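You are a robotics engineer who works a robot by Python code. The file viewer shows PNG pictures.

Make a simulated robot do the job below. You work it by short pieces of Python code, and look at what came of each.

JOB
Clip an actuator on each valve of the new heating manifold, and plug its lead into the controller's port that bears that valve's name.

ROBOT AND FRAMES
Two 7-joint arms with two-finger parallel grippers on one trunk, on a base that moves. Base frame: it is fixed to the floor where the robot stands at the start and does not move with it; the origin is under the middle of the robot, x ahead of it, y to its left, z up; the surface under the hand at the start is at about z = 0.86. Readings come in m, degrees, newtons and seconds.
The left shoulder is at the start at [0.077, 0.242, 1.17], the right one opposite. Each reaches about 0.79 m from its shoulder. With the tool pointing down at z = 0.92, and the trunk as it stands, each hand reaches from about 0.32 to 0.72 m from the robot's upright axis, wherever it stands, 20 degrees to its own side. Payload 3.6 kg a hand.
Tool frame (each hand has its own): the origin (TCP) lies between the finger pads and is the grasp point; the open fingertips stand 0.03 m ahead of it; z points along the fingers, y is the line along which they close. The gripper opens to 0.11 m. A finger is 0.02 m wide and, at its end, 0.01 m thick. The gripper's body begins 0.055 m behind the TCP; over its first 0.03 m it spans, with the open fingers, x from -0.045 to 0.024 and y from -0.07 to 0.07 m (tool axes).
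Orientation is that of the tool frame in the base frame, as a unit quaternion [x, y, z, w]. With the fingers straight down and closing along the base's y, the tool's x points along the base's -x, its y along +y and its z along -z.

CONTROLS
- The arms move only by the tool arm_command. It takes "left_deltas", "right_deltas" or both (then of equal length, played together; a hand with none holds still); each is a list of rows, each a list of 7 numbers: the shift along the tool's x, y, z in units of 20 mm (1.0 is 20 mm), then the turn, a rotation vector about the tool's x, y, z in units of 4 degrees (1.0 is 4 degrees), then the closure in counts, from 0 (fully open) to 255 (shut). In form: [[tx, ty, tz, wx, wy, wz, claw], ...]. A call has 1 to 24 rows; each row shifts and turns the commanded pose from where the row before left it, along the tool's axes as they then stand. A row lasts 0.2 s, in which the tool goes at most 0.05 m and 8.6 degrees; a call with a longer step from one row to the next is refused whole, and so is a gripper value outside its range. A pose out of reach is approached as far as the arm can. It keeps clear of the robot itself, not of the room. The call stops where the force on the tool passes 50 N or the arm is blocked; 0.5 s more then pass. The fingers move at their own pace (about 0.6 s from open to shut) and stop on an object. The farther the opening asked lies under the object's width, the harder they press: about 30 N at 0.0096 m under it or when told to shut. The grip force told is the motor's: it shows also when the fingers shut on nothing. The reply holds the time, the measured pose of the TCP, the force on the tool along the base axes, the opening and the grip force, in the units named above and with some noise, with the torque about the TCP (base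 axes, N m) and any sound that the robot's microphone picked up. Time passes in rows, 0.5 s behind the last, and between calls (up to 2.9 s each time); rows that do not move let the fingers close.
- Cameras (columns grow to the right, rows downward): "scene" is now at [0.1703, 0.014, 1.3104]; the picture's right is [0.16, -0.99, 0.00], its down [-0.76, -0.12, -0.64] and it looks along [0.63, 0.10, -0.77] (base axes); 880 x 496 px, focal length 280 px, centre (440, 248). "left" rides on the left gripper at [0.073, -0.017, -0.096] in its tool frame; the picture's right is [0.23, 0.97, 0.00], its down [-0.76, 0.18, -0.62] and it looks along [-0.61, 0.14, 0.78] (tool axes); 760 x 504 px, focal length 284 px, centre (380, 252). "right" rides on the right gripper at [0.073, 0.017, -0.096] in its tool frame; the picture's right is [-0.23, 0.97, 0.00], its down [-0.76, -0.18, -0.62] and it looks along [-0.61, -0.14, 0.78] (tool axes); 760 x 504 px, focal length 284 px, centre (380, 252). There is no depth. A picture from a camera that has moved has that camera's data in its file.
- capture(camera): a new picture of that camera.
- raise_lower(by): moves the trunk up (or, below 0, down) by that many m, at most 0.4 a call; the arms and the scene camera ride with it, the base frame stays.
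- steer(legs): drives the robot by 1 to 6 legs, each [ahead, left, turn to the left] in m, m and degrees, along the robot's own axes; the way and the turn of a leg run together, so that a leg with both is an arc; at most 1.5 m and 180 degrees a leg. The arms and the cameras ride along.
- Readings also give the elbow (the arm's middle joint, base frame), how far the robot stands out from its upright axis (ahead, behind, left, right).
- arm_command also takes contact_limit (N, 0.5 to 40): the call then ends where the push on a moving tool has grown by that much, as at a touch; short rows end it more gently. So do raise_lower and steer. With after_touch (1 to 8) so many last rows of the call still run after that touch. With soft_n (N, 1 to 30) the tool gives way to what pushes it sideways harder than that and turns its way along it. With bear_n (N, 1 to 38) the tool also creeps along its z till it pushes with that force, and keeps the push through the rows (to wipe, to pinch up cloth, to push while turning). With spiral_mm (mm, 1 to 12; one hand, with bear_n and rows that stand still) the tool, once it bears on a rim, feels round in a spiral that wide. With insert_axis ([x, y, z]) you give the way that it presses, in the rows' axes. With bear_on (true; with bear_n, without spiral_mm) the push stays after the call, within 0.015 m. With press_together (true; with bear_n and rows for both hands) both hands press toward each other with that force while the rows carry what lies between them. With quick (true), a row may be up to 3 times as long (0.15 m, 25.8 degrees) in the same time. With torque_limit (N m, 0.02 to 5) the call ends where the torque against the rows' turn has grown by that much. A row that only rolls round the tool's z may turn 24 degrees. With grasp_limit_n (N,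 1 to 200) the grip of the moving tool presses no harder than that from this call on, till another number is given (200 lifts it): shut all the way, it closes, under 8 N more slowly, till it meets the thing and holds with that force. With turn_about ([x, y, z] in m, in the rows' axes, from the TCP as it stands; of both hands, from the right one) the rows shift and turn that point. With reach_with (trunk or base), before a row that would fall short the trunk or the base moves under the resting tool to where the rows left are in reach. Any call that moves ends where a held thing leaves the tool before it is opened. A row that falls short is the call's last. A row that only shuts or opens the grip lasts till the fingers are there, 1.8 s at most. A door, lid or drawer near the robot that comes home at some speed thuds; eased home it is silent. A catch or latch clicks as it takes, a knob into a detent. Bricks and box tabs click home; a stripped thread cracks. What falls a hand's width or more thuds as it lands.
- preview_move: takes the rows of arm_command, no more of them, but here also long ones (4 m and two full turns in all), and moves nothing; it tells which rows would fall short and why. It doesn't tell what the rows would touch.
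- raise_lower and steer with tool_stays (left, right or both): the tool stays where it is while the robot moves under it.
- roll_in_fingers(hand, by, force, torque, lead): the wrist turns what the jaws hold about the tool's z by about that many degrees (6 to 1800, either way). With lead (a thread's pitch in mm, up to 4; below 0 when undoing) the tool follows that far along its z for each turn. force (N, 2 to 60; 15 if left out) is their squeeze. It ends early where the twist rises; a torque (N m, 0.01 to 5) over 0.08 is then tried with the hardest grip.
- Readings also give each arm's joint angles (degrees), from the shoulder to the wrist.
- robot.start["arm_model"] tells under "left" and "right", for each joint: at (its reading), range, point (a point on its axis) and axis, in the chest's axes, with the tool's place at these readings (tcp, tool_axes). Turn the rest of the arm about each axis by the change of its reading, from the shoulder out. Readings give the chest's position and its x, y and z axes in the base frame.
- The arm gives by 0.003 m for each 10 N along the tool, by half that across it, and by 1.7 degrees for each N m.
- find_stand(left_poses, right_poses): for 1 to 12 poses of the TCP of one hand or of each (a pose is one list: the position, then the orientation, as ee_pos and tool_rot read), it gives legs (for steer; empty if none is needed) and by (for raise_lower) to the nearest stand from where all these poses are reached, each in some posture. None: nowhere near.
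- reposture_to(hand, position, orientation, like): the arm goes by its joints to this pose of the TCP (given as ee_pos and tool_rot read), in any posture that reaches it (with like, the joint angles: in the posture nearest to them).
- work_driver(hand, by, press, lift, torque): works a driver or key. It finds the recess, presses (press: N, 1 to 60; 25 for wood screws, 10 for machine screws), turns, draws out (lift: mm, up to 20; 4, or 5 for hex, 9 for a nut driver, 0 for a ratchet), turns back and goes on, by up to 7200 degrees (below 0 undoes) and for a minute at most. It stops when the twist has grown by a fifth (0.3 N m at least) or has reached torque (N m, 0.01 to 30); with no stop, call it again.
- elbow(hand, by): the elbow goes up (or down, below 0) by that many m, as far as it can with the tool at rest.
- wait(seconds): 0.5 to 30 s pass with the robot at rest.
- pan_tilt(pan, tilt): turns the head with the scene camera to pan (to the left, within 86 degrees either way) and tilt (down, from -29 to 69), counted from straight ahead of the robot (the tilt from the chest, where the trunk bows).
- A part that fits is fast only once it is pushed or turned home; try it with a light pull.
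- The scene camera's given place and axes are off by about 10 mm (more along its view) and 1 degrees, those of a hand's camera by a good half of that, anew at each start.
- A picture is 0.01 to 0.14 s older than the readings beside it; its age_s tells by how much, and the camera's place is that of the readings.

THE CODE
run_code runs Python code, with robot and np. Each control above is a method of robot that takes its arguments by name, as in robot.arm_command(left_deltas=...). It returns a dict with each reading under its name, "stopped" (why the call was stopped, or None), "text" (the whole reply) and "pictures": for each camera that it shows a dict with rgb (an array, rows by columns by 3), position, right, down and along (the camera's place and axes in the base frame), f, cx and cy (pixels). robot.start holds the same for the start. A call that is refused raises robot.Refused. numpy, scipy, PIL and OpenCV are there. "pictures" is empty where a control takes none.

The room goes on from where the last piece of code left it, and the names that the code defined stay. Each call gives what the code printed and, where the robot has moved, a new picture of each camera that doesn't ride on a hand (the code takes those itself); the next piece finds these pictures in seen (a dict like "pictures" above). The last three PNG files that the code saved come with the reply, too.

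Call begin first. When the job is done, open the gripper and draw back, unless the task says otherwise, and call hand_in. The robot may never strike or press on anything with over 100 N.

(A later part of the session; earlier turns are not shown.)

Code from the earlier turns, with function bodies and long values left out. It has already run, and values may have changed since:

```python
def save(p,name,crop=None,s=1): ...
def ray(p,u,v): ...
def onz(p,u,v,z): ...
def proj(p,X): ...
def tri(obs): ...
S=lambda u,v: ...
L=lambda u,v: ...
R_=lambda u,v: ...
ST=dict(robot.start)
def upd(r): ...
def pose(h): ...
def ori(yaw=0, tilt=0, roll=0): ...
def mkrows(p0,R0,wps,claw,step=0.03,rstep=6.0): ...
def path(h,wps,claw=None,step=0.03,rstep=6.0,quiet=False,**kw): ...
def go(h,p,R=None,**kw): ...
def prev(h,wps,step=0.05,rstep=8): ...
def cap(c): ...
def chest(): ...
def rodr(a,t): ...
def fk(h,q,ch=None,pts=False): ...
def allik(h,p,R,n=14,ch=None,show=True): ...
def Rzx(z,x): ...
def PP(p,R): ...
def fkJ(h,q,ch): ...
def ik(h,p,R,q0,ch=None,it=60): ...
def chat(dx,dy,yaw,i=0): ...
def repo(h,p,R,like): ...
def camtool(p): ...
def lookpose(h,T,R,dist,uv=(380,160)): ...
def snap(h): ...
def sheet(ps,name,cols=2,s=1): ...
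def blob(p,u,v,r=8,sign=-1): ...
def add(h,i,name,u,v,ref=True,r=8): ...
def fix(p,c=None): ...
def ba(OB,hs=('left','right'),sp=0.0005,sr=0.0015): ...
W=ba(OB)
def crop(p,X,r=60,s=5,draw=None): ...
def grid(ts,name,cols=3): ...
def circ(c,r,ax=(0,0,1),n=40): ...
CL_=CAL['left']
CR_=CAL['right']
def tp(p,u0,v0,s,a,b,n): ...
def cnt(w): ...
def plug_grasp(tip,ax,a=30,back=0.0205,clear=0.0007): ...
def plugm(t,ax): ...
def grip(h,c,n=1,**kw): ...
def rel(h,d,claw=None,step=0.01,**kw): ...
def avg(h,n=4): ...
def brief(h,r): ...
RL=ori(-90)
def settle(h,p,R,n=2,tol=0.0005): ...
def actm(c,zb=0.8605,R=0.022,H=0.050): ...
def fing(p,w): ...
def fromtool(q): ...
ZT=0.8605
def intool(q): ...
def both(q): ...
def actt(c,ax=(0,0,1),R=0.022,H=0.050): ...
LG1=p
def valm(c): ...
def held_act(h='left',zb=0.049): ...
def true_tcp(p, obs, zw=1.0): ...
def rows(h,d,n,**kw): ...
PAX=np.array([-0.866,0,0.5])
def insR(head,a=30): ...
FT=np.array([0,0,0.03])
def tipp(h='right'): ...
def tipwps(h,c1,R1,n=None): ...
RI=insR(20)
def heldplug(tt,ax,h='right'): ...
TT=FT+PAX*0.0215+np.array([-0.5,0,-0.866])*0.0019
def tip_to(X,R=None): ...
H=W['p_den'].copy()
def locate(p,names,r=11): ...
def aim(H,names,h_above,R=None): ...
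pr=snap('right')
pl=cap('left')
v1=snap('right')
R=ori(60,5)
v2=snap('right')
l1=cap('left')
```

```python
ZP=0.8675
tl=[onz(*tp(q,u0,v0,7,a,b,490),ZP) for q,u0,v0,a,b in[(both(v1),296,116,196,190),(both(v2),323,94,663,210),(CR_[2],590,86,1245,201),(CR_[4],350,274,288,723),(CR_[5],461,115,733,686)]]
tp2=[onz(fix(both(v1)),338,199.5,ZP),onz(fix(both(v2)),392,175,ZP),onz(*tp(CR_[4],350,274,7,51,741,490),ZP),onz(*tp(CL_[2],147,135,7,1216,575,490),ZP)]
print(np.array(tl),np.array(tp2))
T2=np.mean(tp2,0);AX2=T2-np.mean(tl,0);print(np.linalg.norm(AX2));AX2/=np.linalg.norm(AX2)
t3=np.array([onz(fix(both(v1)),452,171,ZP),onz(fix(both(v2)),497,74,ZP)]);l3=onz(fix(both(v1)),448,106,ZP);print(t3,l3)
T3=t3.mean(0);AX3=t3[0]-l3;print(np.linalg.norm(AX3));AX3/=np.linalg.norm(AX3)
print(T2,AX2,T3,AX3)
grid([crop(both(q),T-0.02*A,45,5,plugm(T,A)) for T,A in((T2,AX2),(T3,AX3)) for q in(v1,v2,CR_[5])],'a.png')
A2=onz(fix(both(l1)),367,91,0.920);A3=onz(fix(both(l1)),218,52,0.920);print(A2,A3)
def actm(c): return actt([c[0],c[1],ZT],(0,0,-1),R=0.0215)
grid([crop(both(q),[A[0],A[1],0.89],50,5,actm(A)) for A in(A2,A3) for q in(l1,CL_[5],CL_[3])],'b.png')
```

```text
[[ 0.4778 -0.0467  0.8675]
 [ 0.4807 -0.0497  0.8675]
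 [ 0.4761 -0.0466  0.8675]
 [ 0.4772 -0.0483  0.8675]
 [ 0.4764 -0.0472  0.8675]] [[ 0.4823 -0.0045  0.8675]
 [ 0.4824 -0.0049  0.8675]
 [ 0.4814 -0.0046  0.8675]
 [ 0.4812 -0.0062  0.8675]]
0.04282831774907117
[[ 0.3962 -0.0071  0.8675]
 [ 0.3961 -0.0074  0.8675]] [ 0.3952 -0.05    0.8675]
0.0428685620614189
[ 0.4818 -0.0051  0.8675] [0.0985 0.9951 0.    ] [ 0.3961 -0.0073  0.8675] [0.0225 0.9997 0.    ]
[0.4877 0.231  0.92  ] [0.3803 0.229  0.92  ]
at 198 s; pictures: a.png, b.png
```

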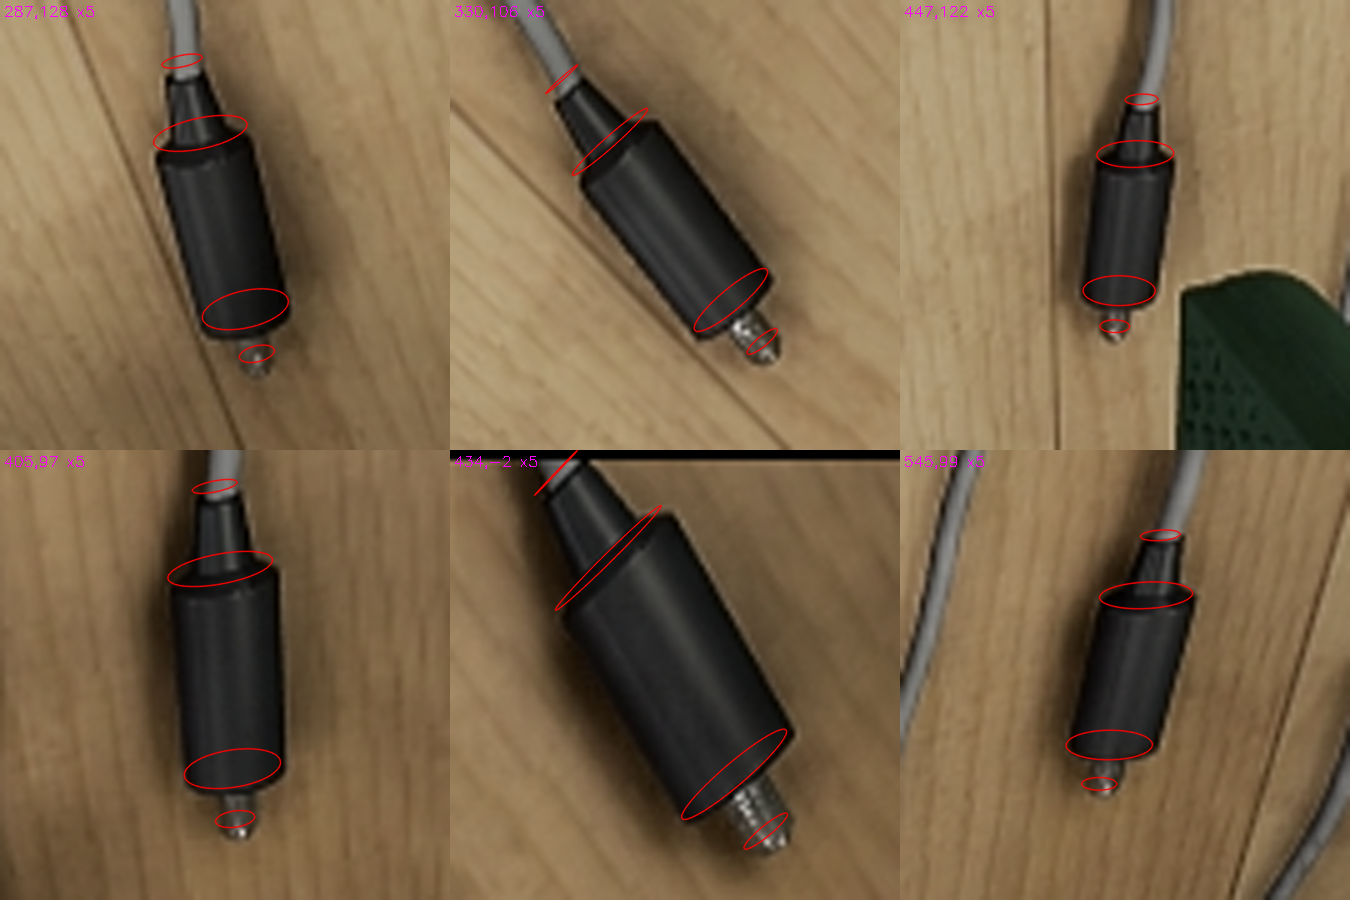

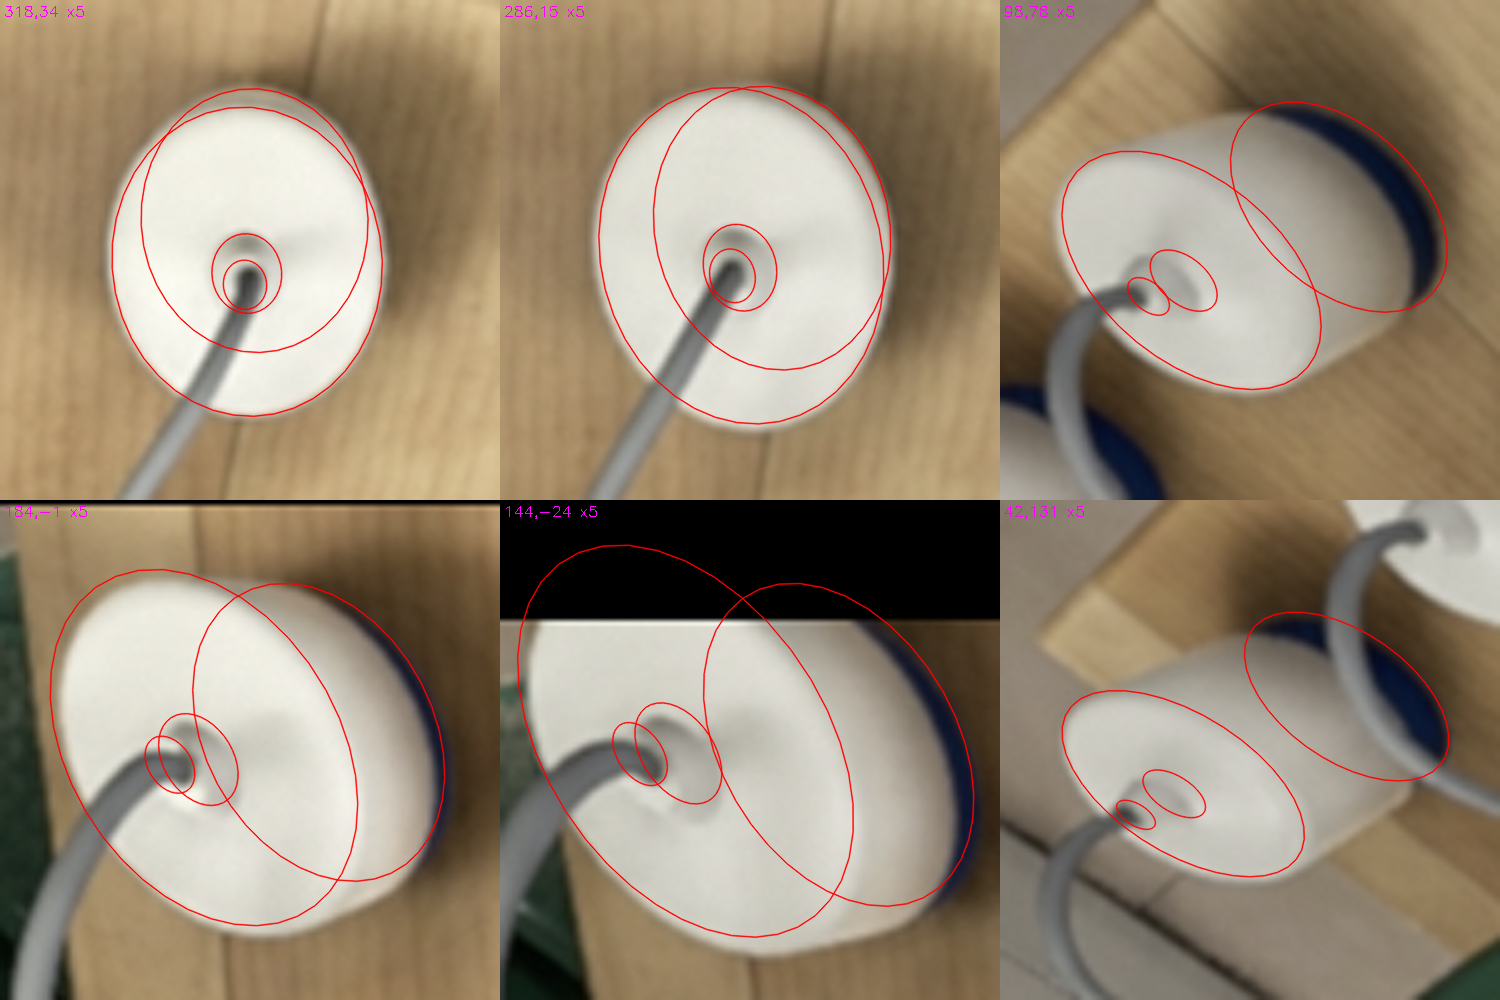

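```python
T2=T2+0.001*AX2;T3=T3+0.0007*AX3
A2=np.array([0.4877,0.2305,0.9095]);A3=np.array([0.3815,0.228,0.9095])
def plugm(t,ax):
    ax=np.array(ax)/np.linalg.norm(ax);t=np.array(t)
    return [circ(t,0.0027,ax),circ(t-ax*0.0078,0.0068,ax),circ(t-ax*0.033,0.0068,ax),circ(t-ax*0.0435,0.003,ax)]
gp,gR=plug_grasp(T2,AX2);print(gp)
path('right',[(gp+[0,-0.01,0.08],gR),(gp+[0,0,0.025],gR)],claw=cnt(0.036),step=0.02)
settle('right',gp+[0,0,0.025],gR,n=1,tol=0.0015)
p=cap('right')
grid([crop(both(p),T2-0.02*AX2,80,5,plugm(T2,AX2))],'a.png',1)
```

```text
[ 0.4784 -0.0394  0.8922]
right t 200.8 p [ 0.4781 -0.0382  0.9159] z [ 0.041  0.497 -0.867] F [-0.2, 0.2, 0.5] w 0.0359 g 0.0
settled right [ 0.4594 -1.6917 -0.0808] 0.32 F [-0.2, 0.2, 0.8]
at 203 s; pictures: scene, a.png
```

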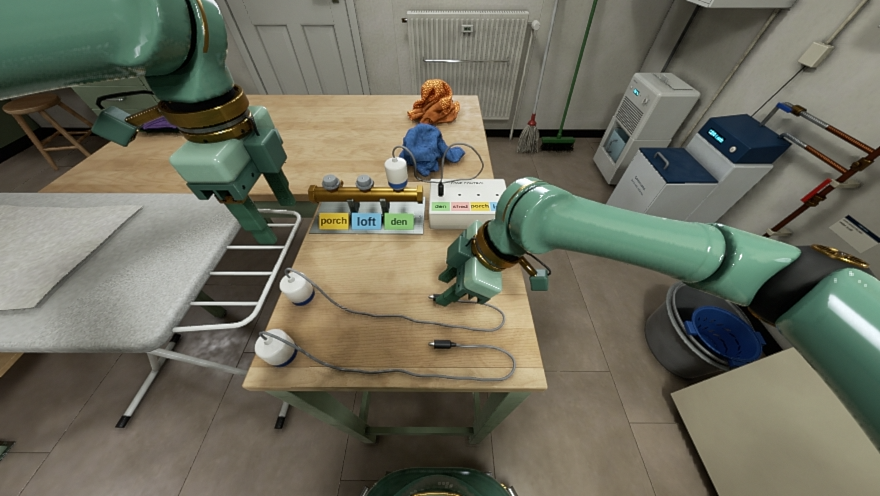

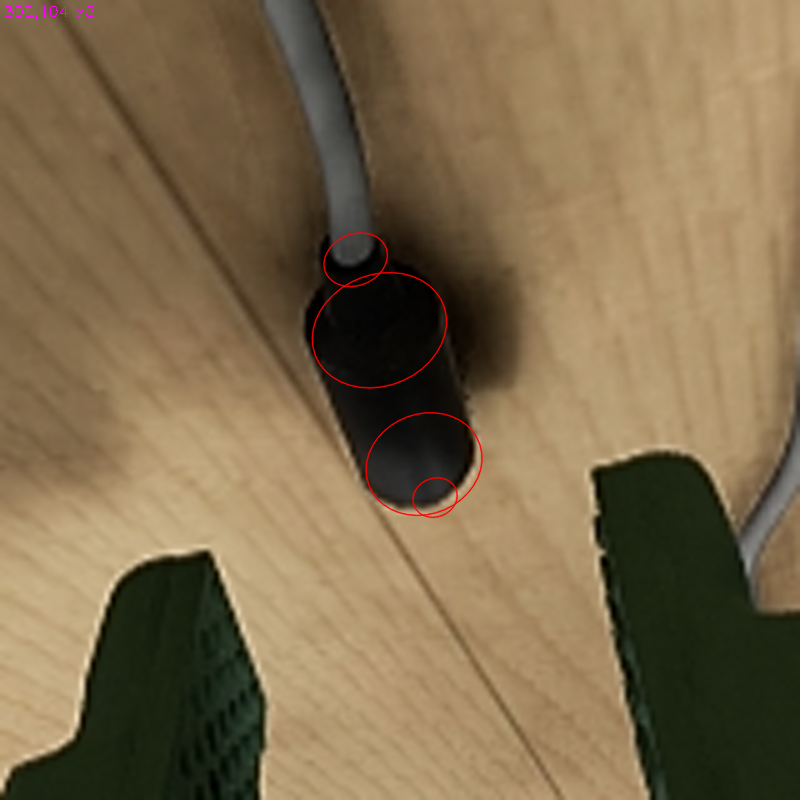

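```python
rows('right',[0,0.0005,-0.019],3)
rows('right',[0,0,-0.012],20,contact_limit=3)
p=snap('right');print(pose('right')[0]-gp,ST['right_wrist_force'])
def bright(p,g=0.55):
    q=dict(p);q['rgb']=(255*(p['rgb']/255.)**g).astype(np.uint8);return q
grid([crop(intool(bright(p)),FT,50,8,plugm(TT,PAX))],'a.png',1)
```

```text
right t 204.1 p [ 0.4797 -0.041   0.8986] z [ 0.048  0.498 -0.866] F [-0.1, 0.7, 0.3] w 0.0359 g 0.1
right t 208.3 p [ 0.478  -0.0392  0.8904] z [ 0.048  0.498 -0.866] F [-1.5, 0.4, 2.2] w 0.0356 g 0.3
    stopped in row 19 (right hand): the force on the tool changed by as much as was asked; the commanded pose now lies on the row's line, as far along as the tool got
[-0.0004  0.0002 -0.0018] [-1.4, -0.2, 1.5]
at 209 s; pictures: scene, a.png
```

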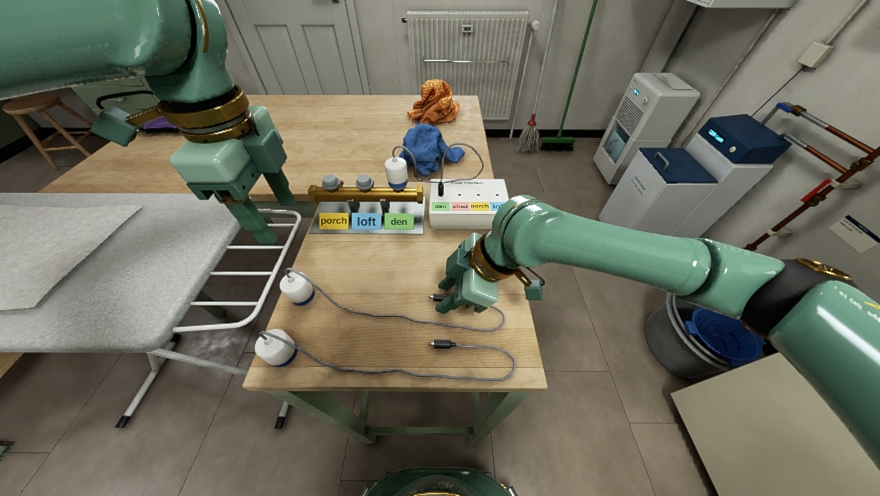

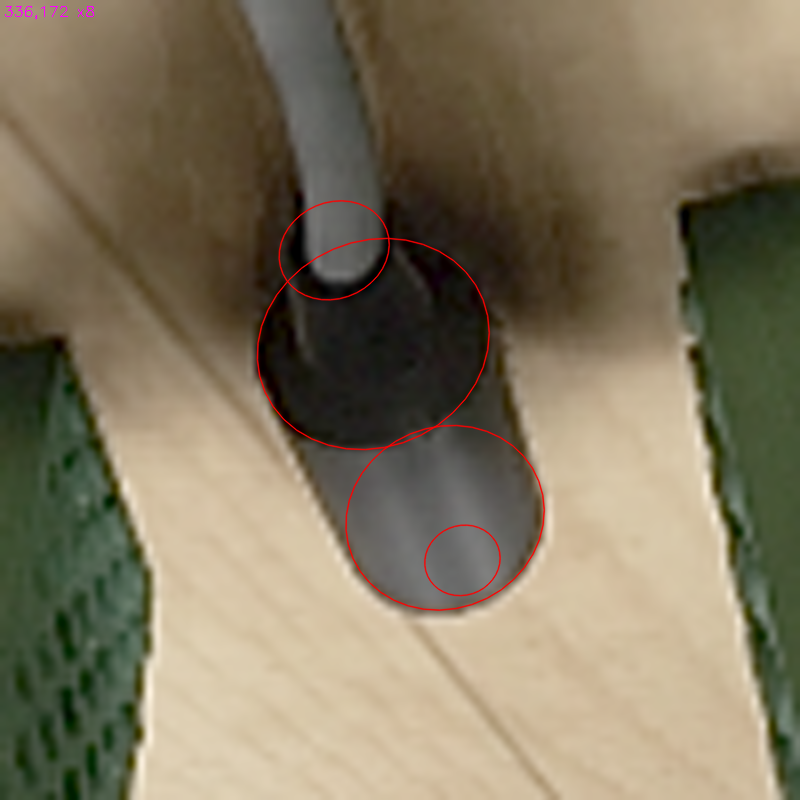

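```python
rows('right',[0,0,0.0010],1)
grip('right',cnt(0.018));grip('right',255,3)
rows('right',[0,0,0.05],6)
p=snap('right')
go('left',A2+[0,0,0.07],RL,step=0.02)
settle('left',A2+[0,0,0.07],RL,n=1,tol=0.002)
rows('left',[0,0,-0.07],14,contact_limit=5)
pl=snap('left');print(pose('left')[0]-A2)
grid([crop(intool(bright(p)),FT,45,8,plugm(TT,PAX)),crop(intool(pl),[0,0,0.02],90,4,actt([0,0,0.049],R=0.0215))],'a.png',2)
```

```text
right t 209.3 p [ 0.4786 -0.04    0.8932] z [ 0.051  0.498 -0.866] F [0.0, -0.4, 0.5] w 0.0356 g 0.1
right t 209.9 p [ 0.4795 -0.0413  0.8926] z [ 0.053  0.496 -0.867] F [-0.2, 0.1, 0.0] w 0.0186 g 0.1
right t 210.9 p [ 0.48   -0.0412  0.8921] z [ 0.053  0.496 -0.867] F [0.2, -0.8, -0.1] w 0.0122 g 30.3
right t 212.5 p [ 0.4779 -0.0397  0.942 ] z [ 0.051  0.497 -0.867] F [0.9, 0.1, 0.0] w 0.0122 g 30.1
left t 214.4 p [0.4869 0.2278 0.9801] z [ 0.001 -0.004 -1.   ] F [0.8, -0.3, -0.4] w 0.0622 g 0.1
settled left [-0.4  1.8 -1.2] 0.36 F [0.4, 0.1, 0.4]
left t 220.4 p [0.4873 0.2336 0.9087] z [ 0.     0.006 -1.   ] F [0.0, 0.6, -1.3] w 0.0622 g 0.1
[-0.0004  0.0031 -0.0007]
at 221 s; pictures: scene, a.png
```

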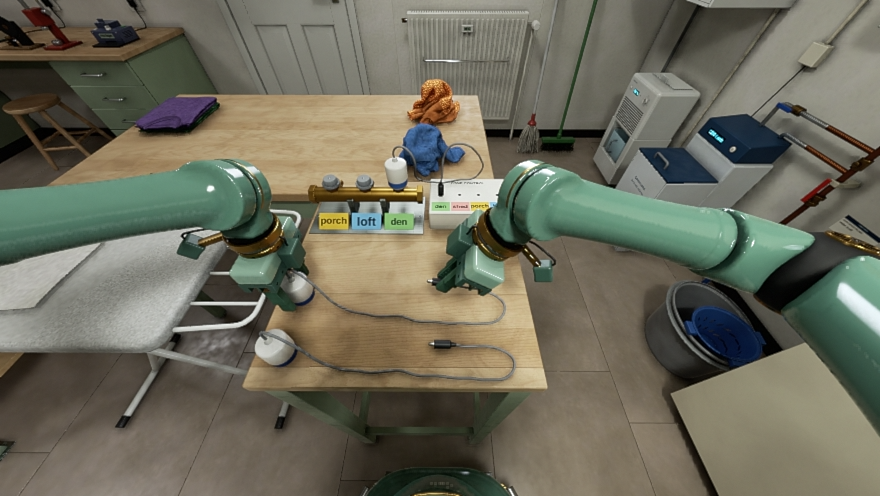

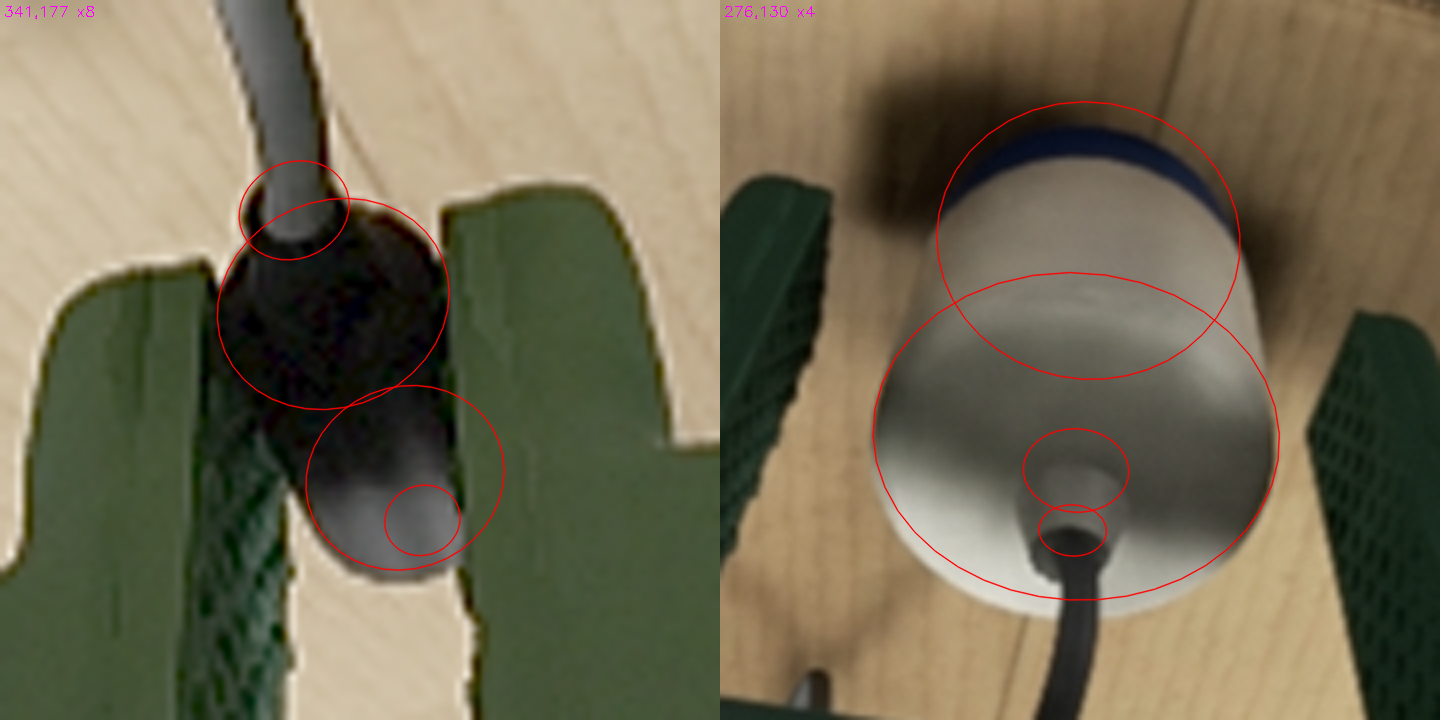

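```python
rows('left',[0,-0.0031,0],2)
grip('left',cnt(0.049));grip('left',255,4)
rows('left',[0,0,0.04],5)
pl=snap('left')
grid([crop(intool(q),[0,0,0.02],90,4,actt([0,0,0.049],R=0.0215)) for q in(pl,LG1)],'a.png',2)
```

```text
left t 221.6 p [0.4867 0.2309 0.9083] z [ 0.     0.006 -1.   ] F [0.4, -1.2, 0.3] w 0.0622 g 0.1
left t 222.1 p [0.4872 0.2309 0.9078] z [ 0.     0.006 -1.   ] F [0.5, 0.4, -0.3] w 0.0493 g 0.1
left t 223.3 p [0.4884 0.2311 0.9076] z [-0.001  0.004 -1.   ] F [0.6, 0.9, 0.1] w 0.0425 g 29.6
left t 224.7 p [0.4881 0.2313 0.9494] z [-0.001  0.004 -1.   ] F [0.5, -0.1, -1.2] w 0.0425 g 29.9
at 225 s; pictures: scene, a.png
```

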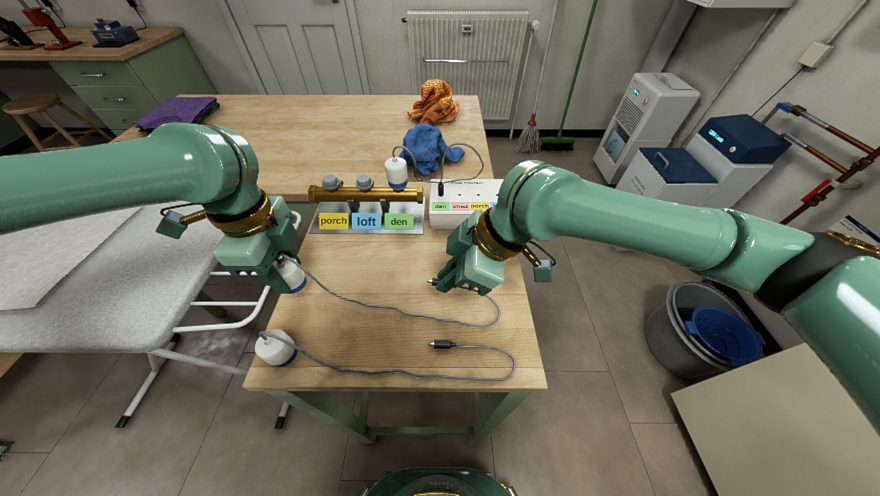

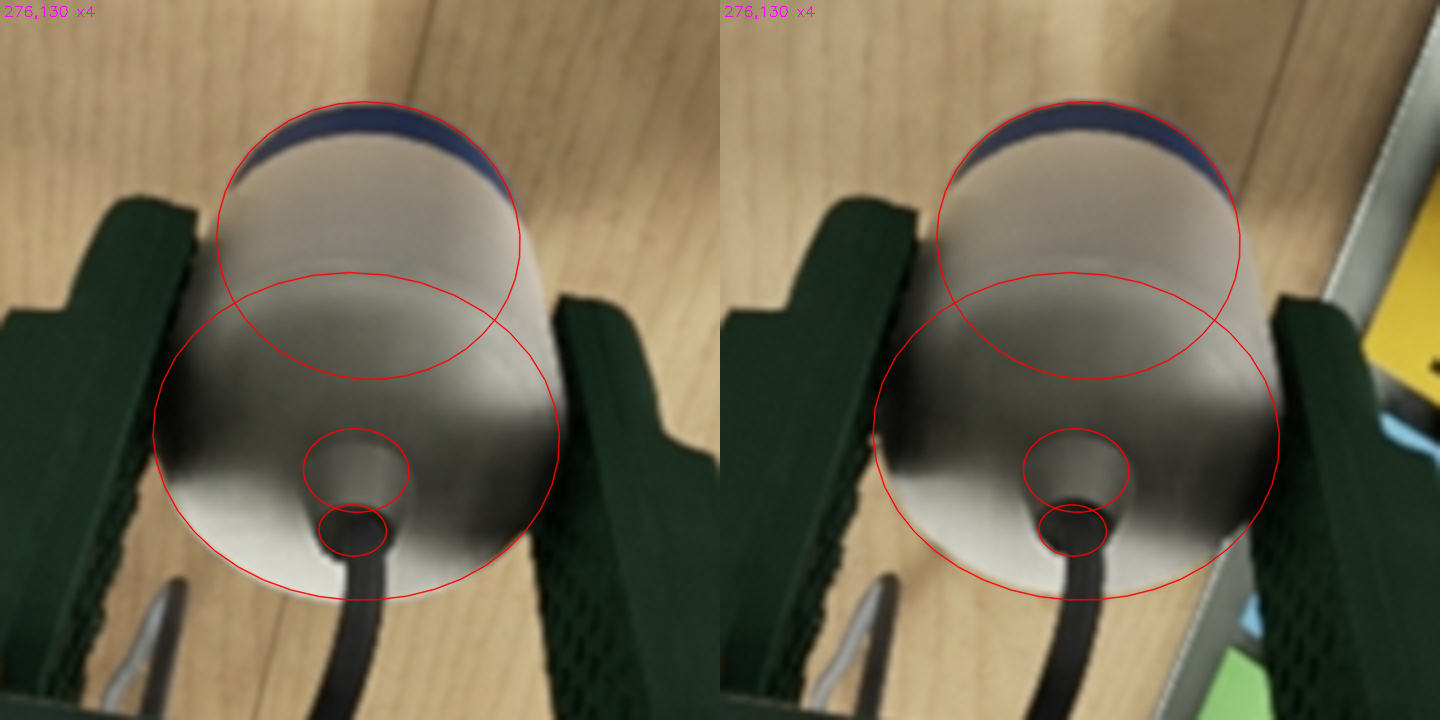

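```python
go('right',[0.54,-0.07,0.98],gR,step=0.015)
V=W['v_loft'].copy();RL2=ori(-110)
path('left',[([0.52,0.21,1.03],RL),([V[0],V[1],1.03],RL2)],step=0.015)
go('left',[V[0],V[1],1.014],RL2,step=0.005)
pl=snap('left');print(ST['left_joint angles'])
grid([crop(both(pl),X,60,5,valm(W['v_porch'])+[[W['v_porch']]]+valm(V)) for X in(W['v_porch'],V+[0,0.01,0])],'a.png',2)
save(pl,'b.png',None,1.5)
```

```text
right t 227.0 p [ 0.5408 -0.071   0.9794] z [ 0.048  0.498 -0.866] F [0.4, -0.3, 0.4] w 0.0122 g 29.5
left t 231.4 p [0.7179 0.141  1.0284] z [-0.001  0.004 -1.   ] F [0.3, -0.4, -0.6] w 0.0425 g 30.1
left t 232.3 p [0.7164 0.1406 1.0126] z [-0.003 -0.007 -1.   ] F [-0.4, -0.4, -1.5] w 0.0425 g 30.1
[100.5, 10.4, -83.9, 38.2, 125.0, -116.4, -43.1]
at 233 s; pictures: scene, a.png, b.png
```

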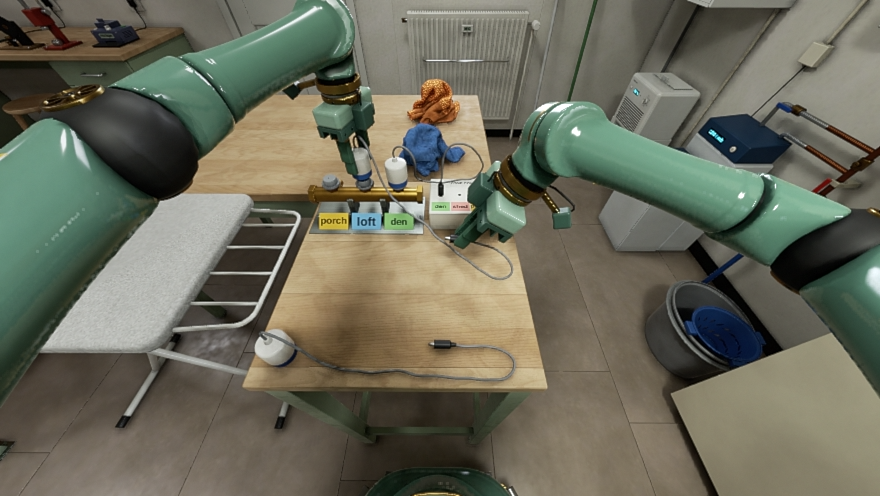

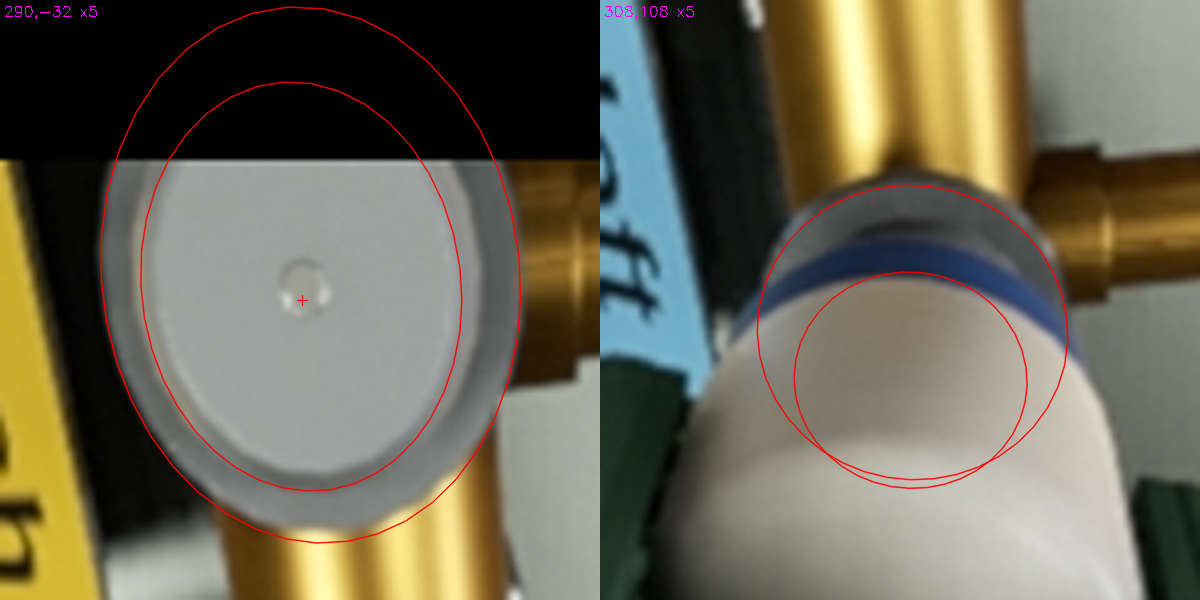

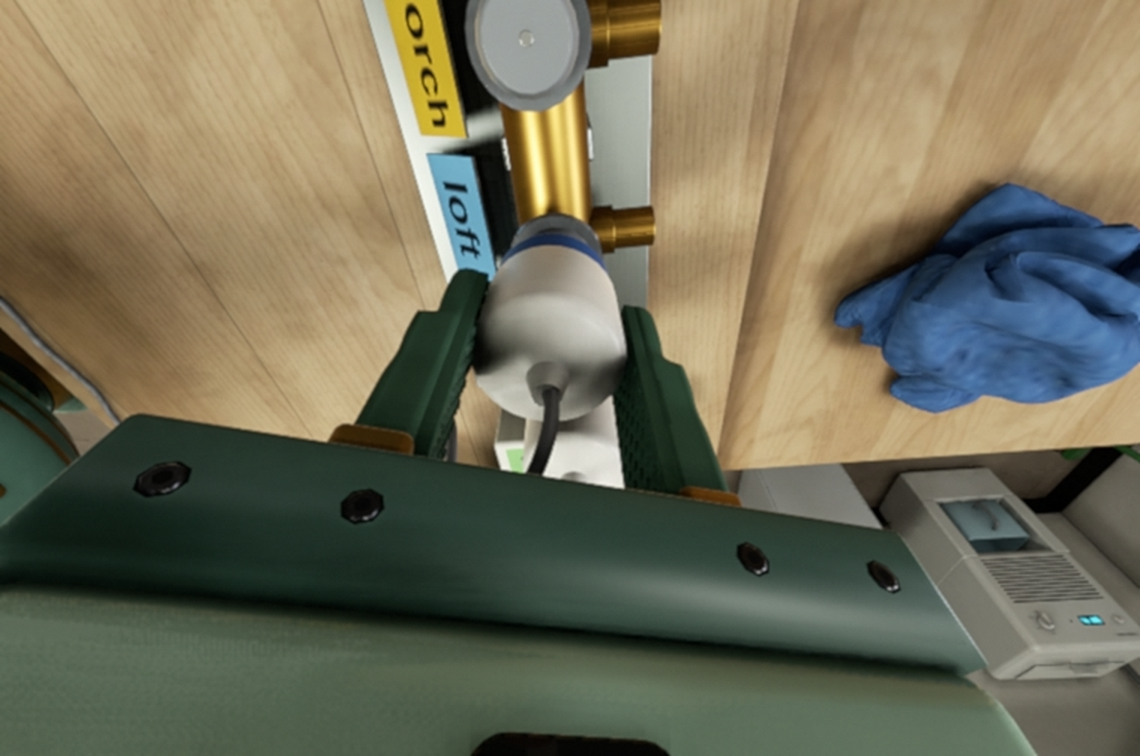

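```python
t,res=true_tcp(pl,[(W['v_porch'],(290+304/5,-32+288/5))]);print(t-V,res)
d=V-t;d[2]=0
go('left',pose('left')[0]+d,RL2)
upd(robot.wait(seconds=0.8));brief('left',dict(text=''))
rows('left',[0,0,-0.026],24,contact_limit=6)
upd(robot.wait(seconds=0.6));print(pose('left')[0],ST['left_wrist_force'],ST['left_torque'])
pl,pr,ps=cap('left'),cap('right'),cap('scene')
grid([crop(q,V+[0,0,0.005],60,5) for q in(pl,pr,ps)],'a.png',3)
```

```text
[-0.0012 -0.0009  0.0582] [-0.0353  0.1119 -0.2873 -0.8143  0.0175]
left t 233.4 p [0.7184 0.142  1.0123] z [-0.002  0.003 -1.   ] F [0.5, 0.1, -1.4] w 0.0425 g 30.0
left t None p [0.7183 0.1418 1.0125] z [-0.001  0.004 -1.   ] F [1.2, -0.6, -0.7] w 0.0425 g 29.5
    
left t 239.8 p [0.7172 0.1401 0.9914] z [-0.001  0.004 -1.   ] F [-3.7, -0.2, -0.9] w 0.0425 g 30.1
    heard: snap | stopped in row 24 (left hand): the force on the tool changed by as much as was asked; the commanded pose now lies on the row's line, as far along as the tool got
[0.7172 0.1401 0.9914] [-3.3, -0.4, -0.7] [0.02, 0.01, 0.0]
at 240 s; pictures: scene, a.png
```

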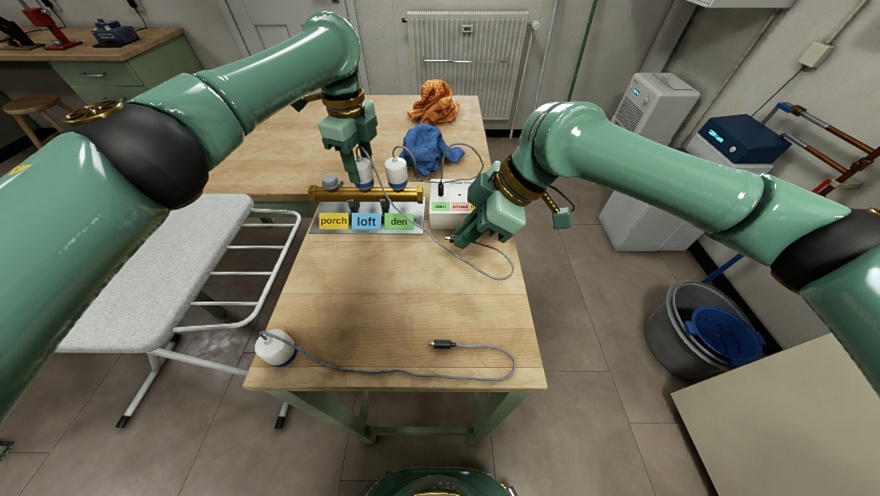

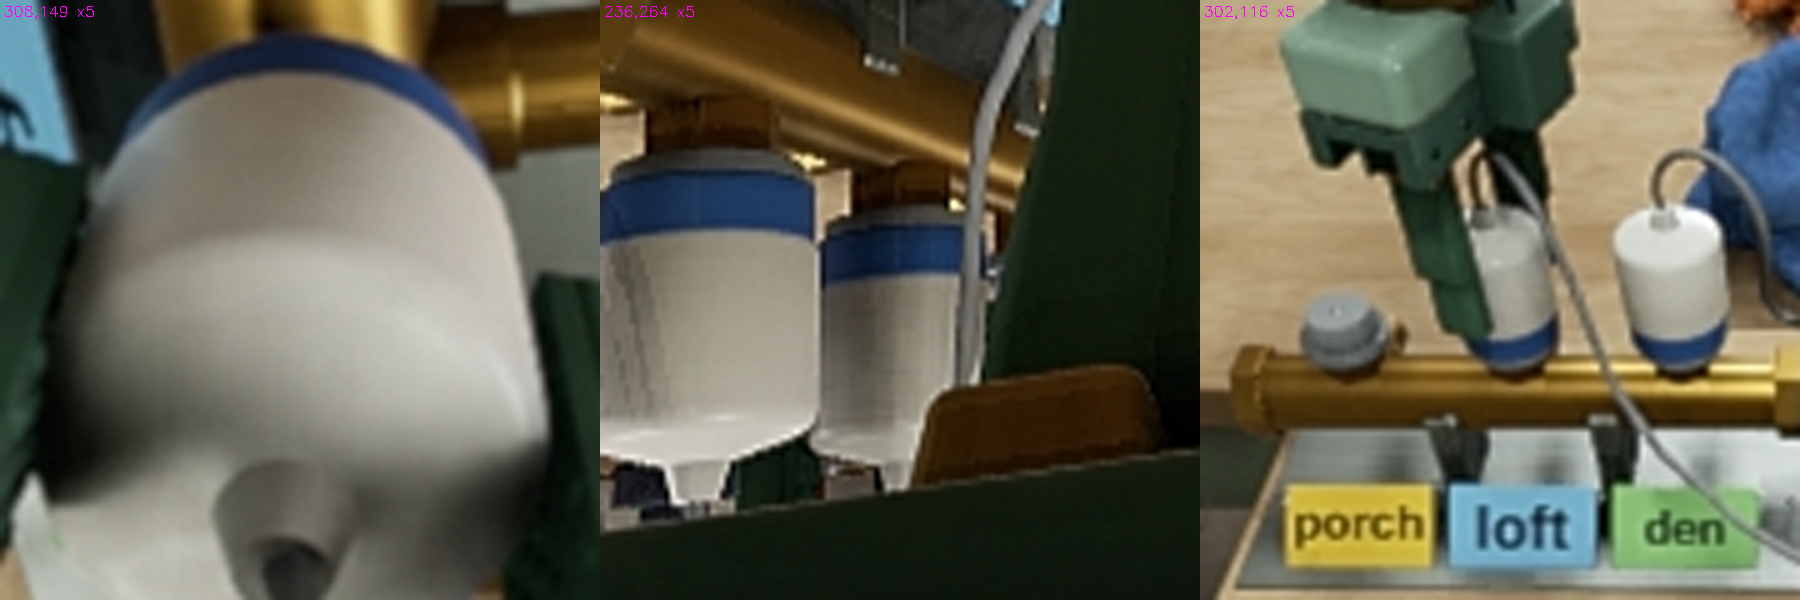

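```python
def press_pull_left():
    rows('left',[0,0,-0.006],8,contact_limit=20)
    rows('left',[0,0,0.006],5)
    for i in range(4):
        upd(robot.wait(seconds=0.8));print('  ',pose('left')[0],ST['left_wrist_force'])
        if ST['left_wrist_force'][2]<-4.5:break
        rows('left',[0,0,0.0012],2)
    rows('left',[0,0,-0.0015],2)
rows('left',[-0.0006,0,0],1)
press_pull_left()
```

```text
left t 240.7 p [0.7171 0.1401 0.9914] z [-0.001  0.004 -1.   ] F [-2.0, -1.0, 1.0] w 0.0425 g 29.7
left t 242.5 p [0.717  0.1401 0.9914] z [ 0.002  0.004 -1.   ] F [7.6, -1.5, 10.4] w 0.0425 g 30.0
left t 243.7 p [0.7171 0.1401 0.9914] z [-0.002  0.006 -1.   ] F [0.4, -2.7, -1.5] w 0.0425 g 30.0
   [0.7171 0.1401 0.9914] [1.3, -2.1, -0.6]
left t 245.1 p [0.7171 0.1401 0.9914] z [-0.002  0.006 -1.   ] F [0.6, -2.9, -2.5] w 0.0425 g 29.8
   [0.7171 0.1401 0.9914] [0.9, -3.0, -3.0]
left t 246.4 p [0.7171 0.1401 0.9914] z [-0.002  0.003 -1.   ] F [-0.2, -2.9, -4.8] w 0.0425 g 30.1
   [0.7171 0.1401 0.9913] [0.5, -3.1, -4.8]
left t 247.7 p [0.7171 0.1401 0.9913] z [-0.002  0.003 -1.   ] F [1.3, -2.6, -2.3] w 0.0425 g 29.6
at 248 s; pictures: scene
```

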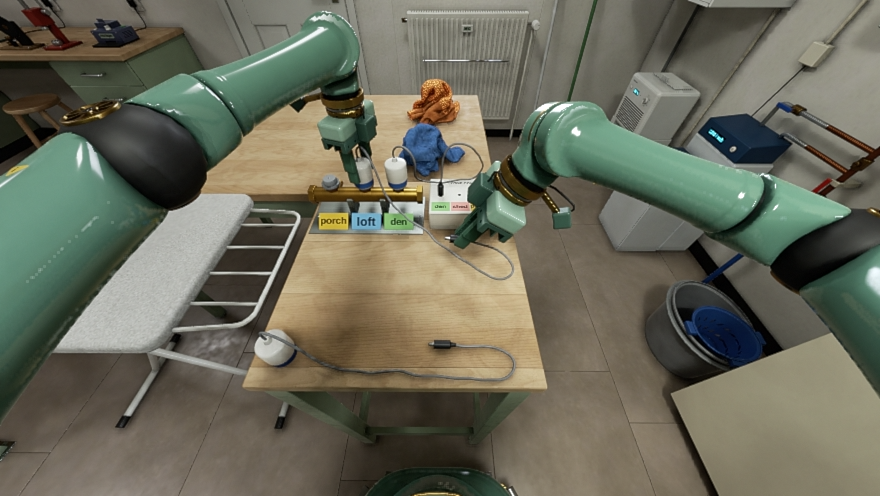

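```python
grip('left',cnt(0.064),2)
rows('left',[0,0,0.035],6,contact_limit=5)
path('left',[([0.69,0.17,1.085],RL2),([0.60,0.14,1.10],ori(-70,-25))],step=0.015,claw=cnt(0.064))
w=tipwps('right',np.array([0.59,-0.10,1.03]),RI)
prev('right',w,rstep=8.5)
path('right',w,rstep=8,step=0.03)
pl=snap('left');pr=cap('right')
save(pl,'a.png',None,1.5);save(pr,'b.png',None,1.5);print(ST['right_joint angles'])
```

```text
left t 248.5 p [0.7161 0.142  0.9913] z [-0.002  0.003 -1.   ] F [-0.2, -0.3, 0.3] w 0.0643 g 0.0
left t 250.4 p [0.7157 0.1393 1.0282] z [-0.002  0.003 -1.   ] F [1.1, 0.2, 1.2] w 0.0643 g 0.0
left t 253.4 p [0.5998 0.1423 1.0994] z [ 0.148 -0.404 -0.903] F [0.5, -0.4, -1.1] w 0.0643 g 0.1
every row is in reach
right t 258.6 p [ 0.5653 -0.1077  1.0449] z [ 0.815  0.298 -0.497] F [0.3, 0.1, -0.2] w 0.0122 g 29.8
[87.6, 42.6, -84.7, 133.2, 50.6, -89.0, -77.8]
at 259 s; pictures: scene, a.png, b.png
```

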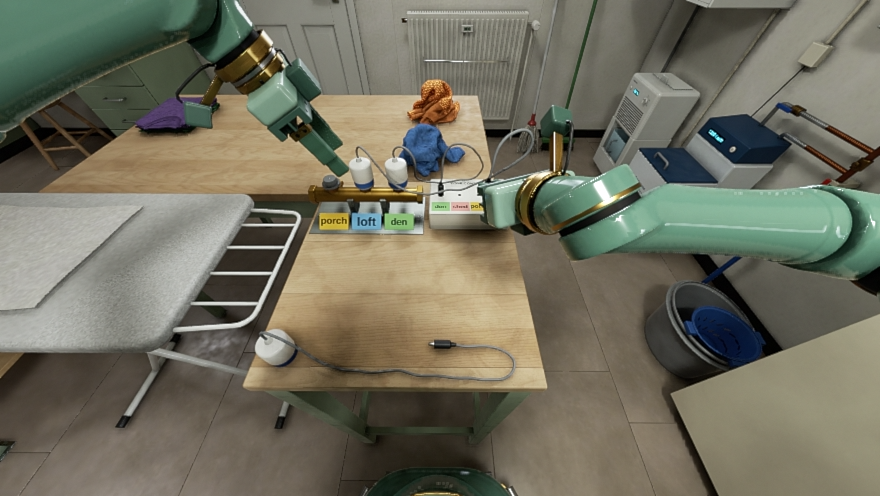

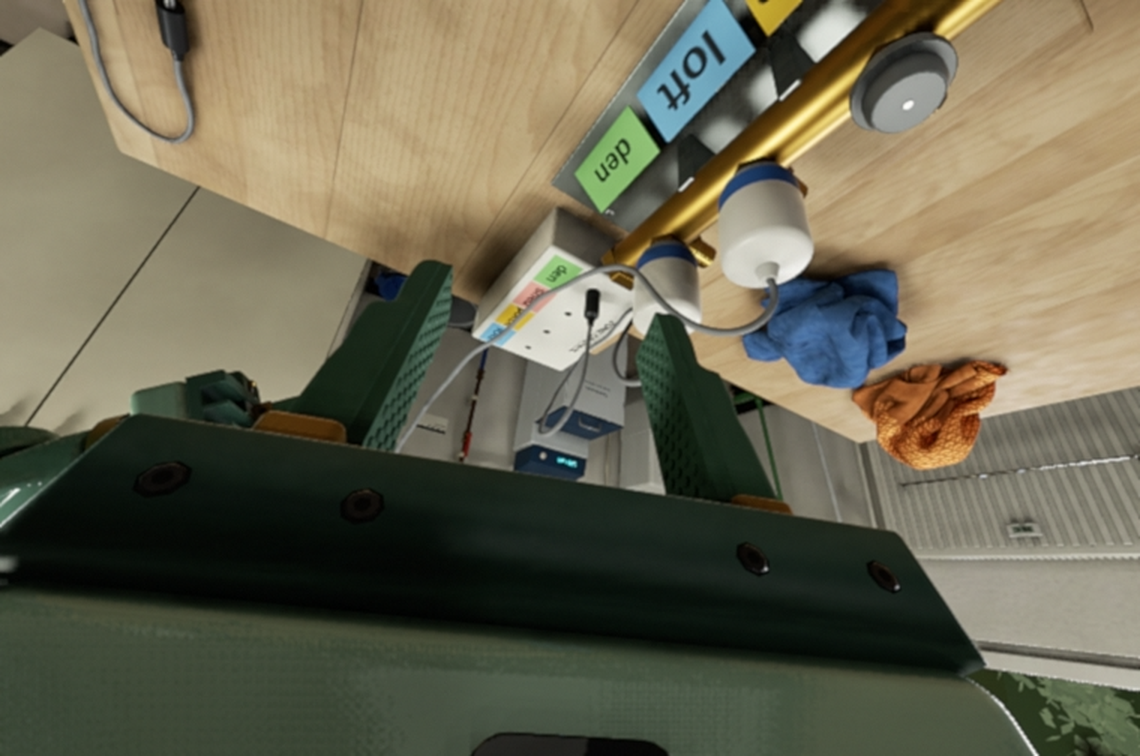

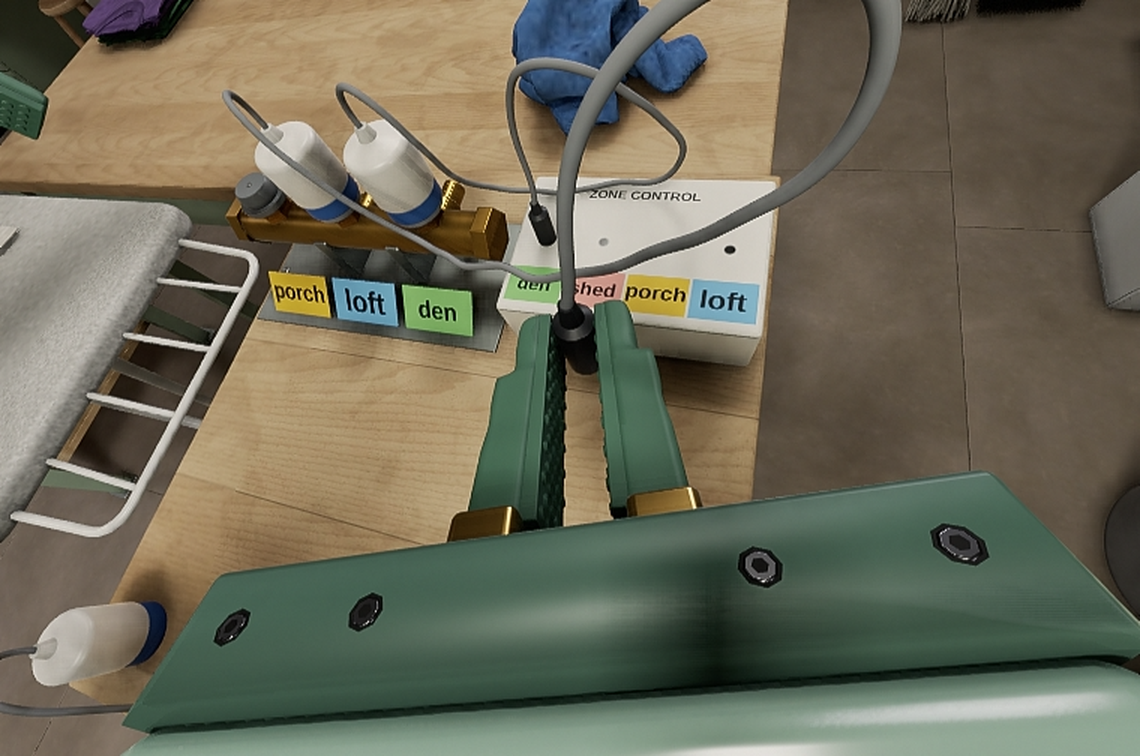

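```python
H=W['p_loft'].copy()
path('right',[(tip_to([0.66,-0.14,0.98]),RI),(tip_to(H+[0,0,0.025]),RI)],step=0.008,contact_limit=6)
pr=snap('right');pl=cap('left')
save(pl,'a.png',None,1.5);save(pr,'b.png',None,1.5);print(ST['right_joint angles'])
grid([crop(intool(bright(pr,0.7)),FT,45,8,plugm(TT,PAX))],'c.png',1)
```

```text
right t 265.9 p [ 0.6958 -0.159   0.9714] z [ 0.809  0.296 -0.507] F [-0.7, -0.5, -0.4] w 0.0122 g 29.7
[82.6, 42.2, -87.1, 102.5, 38.4, -53.2, -100.9]
at 266 s; pictures: scene, a.png, b.png, c.png
```

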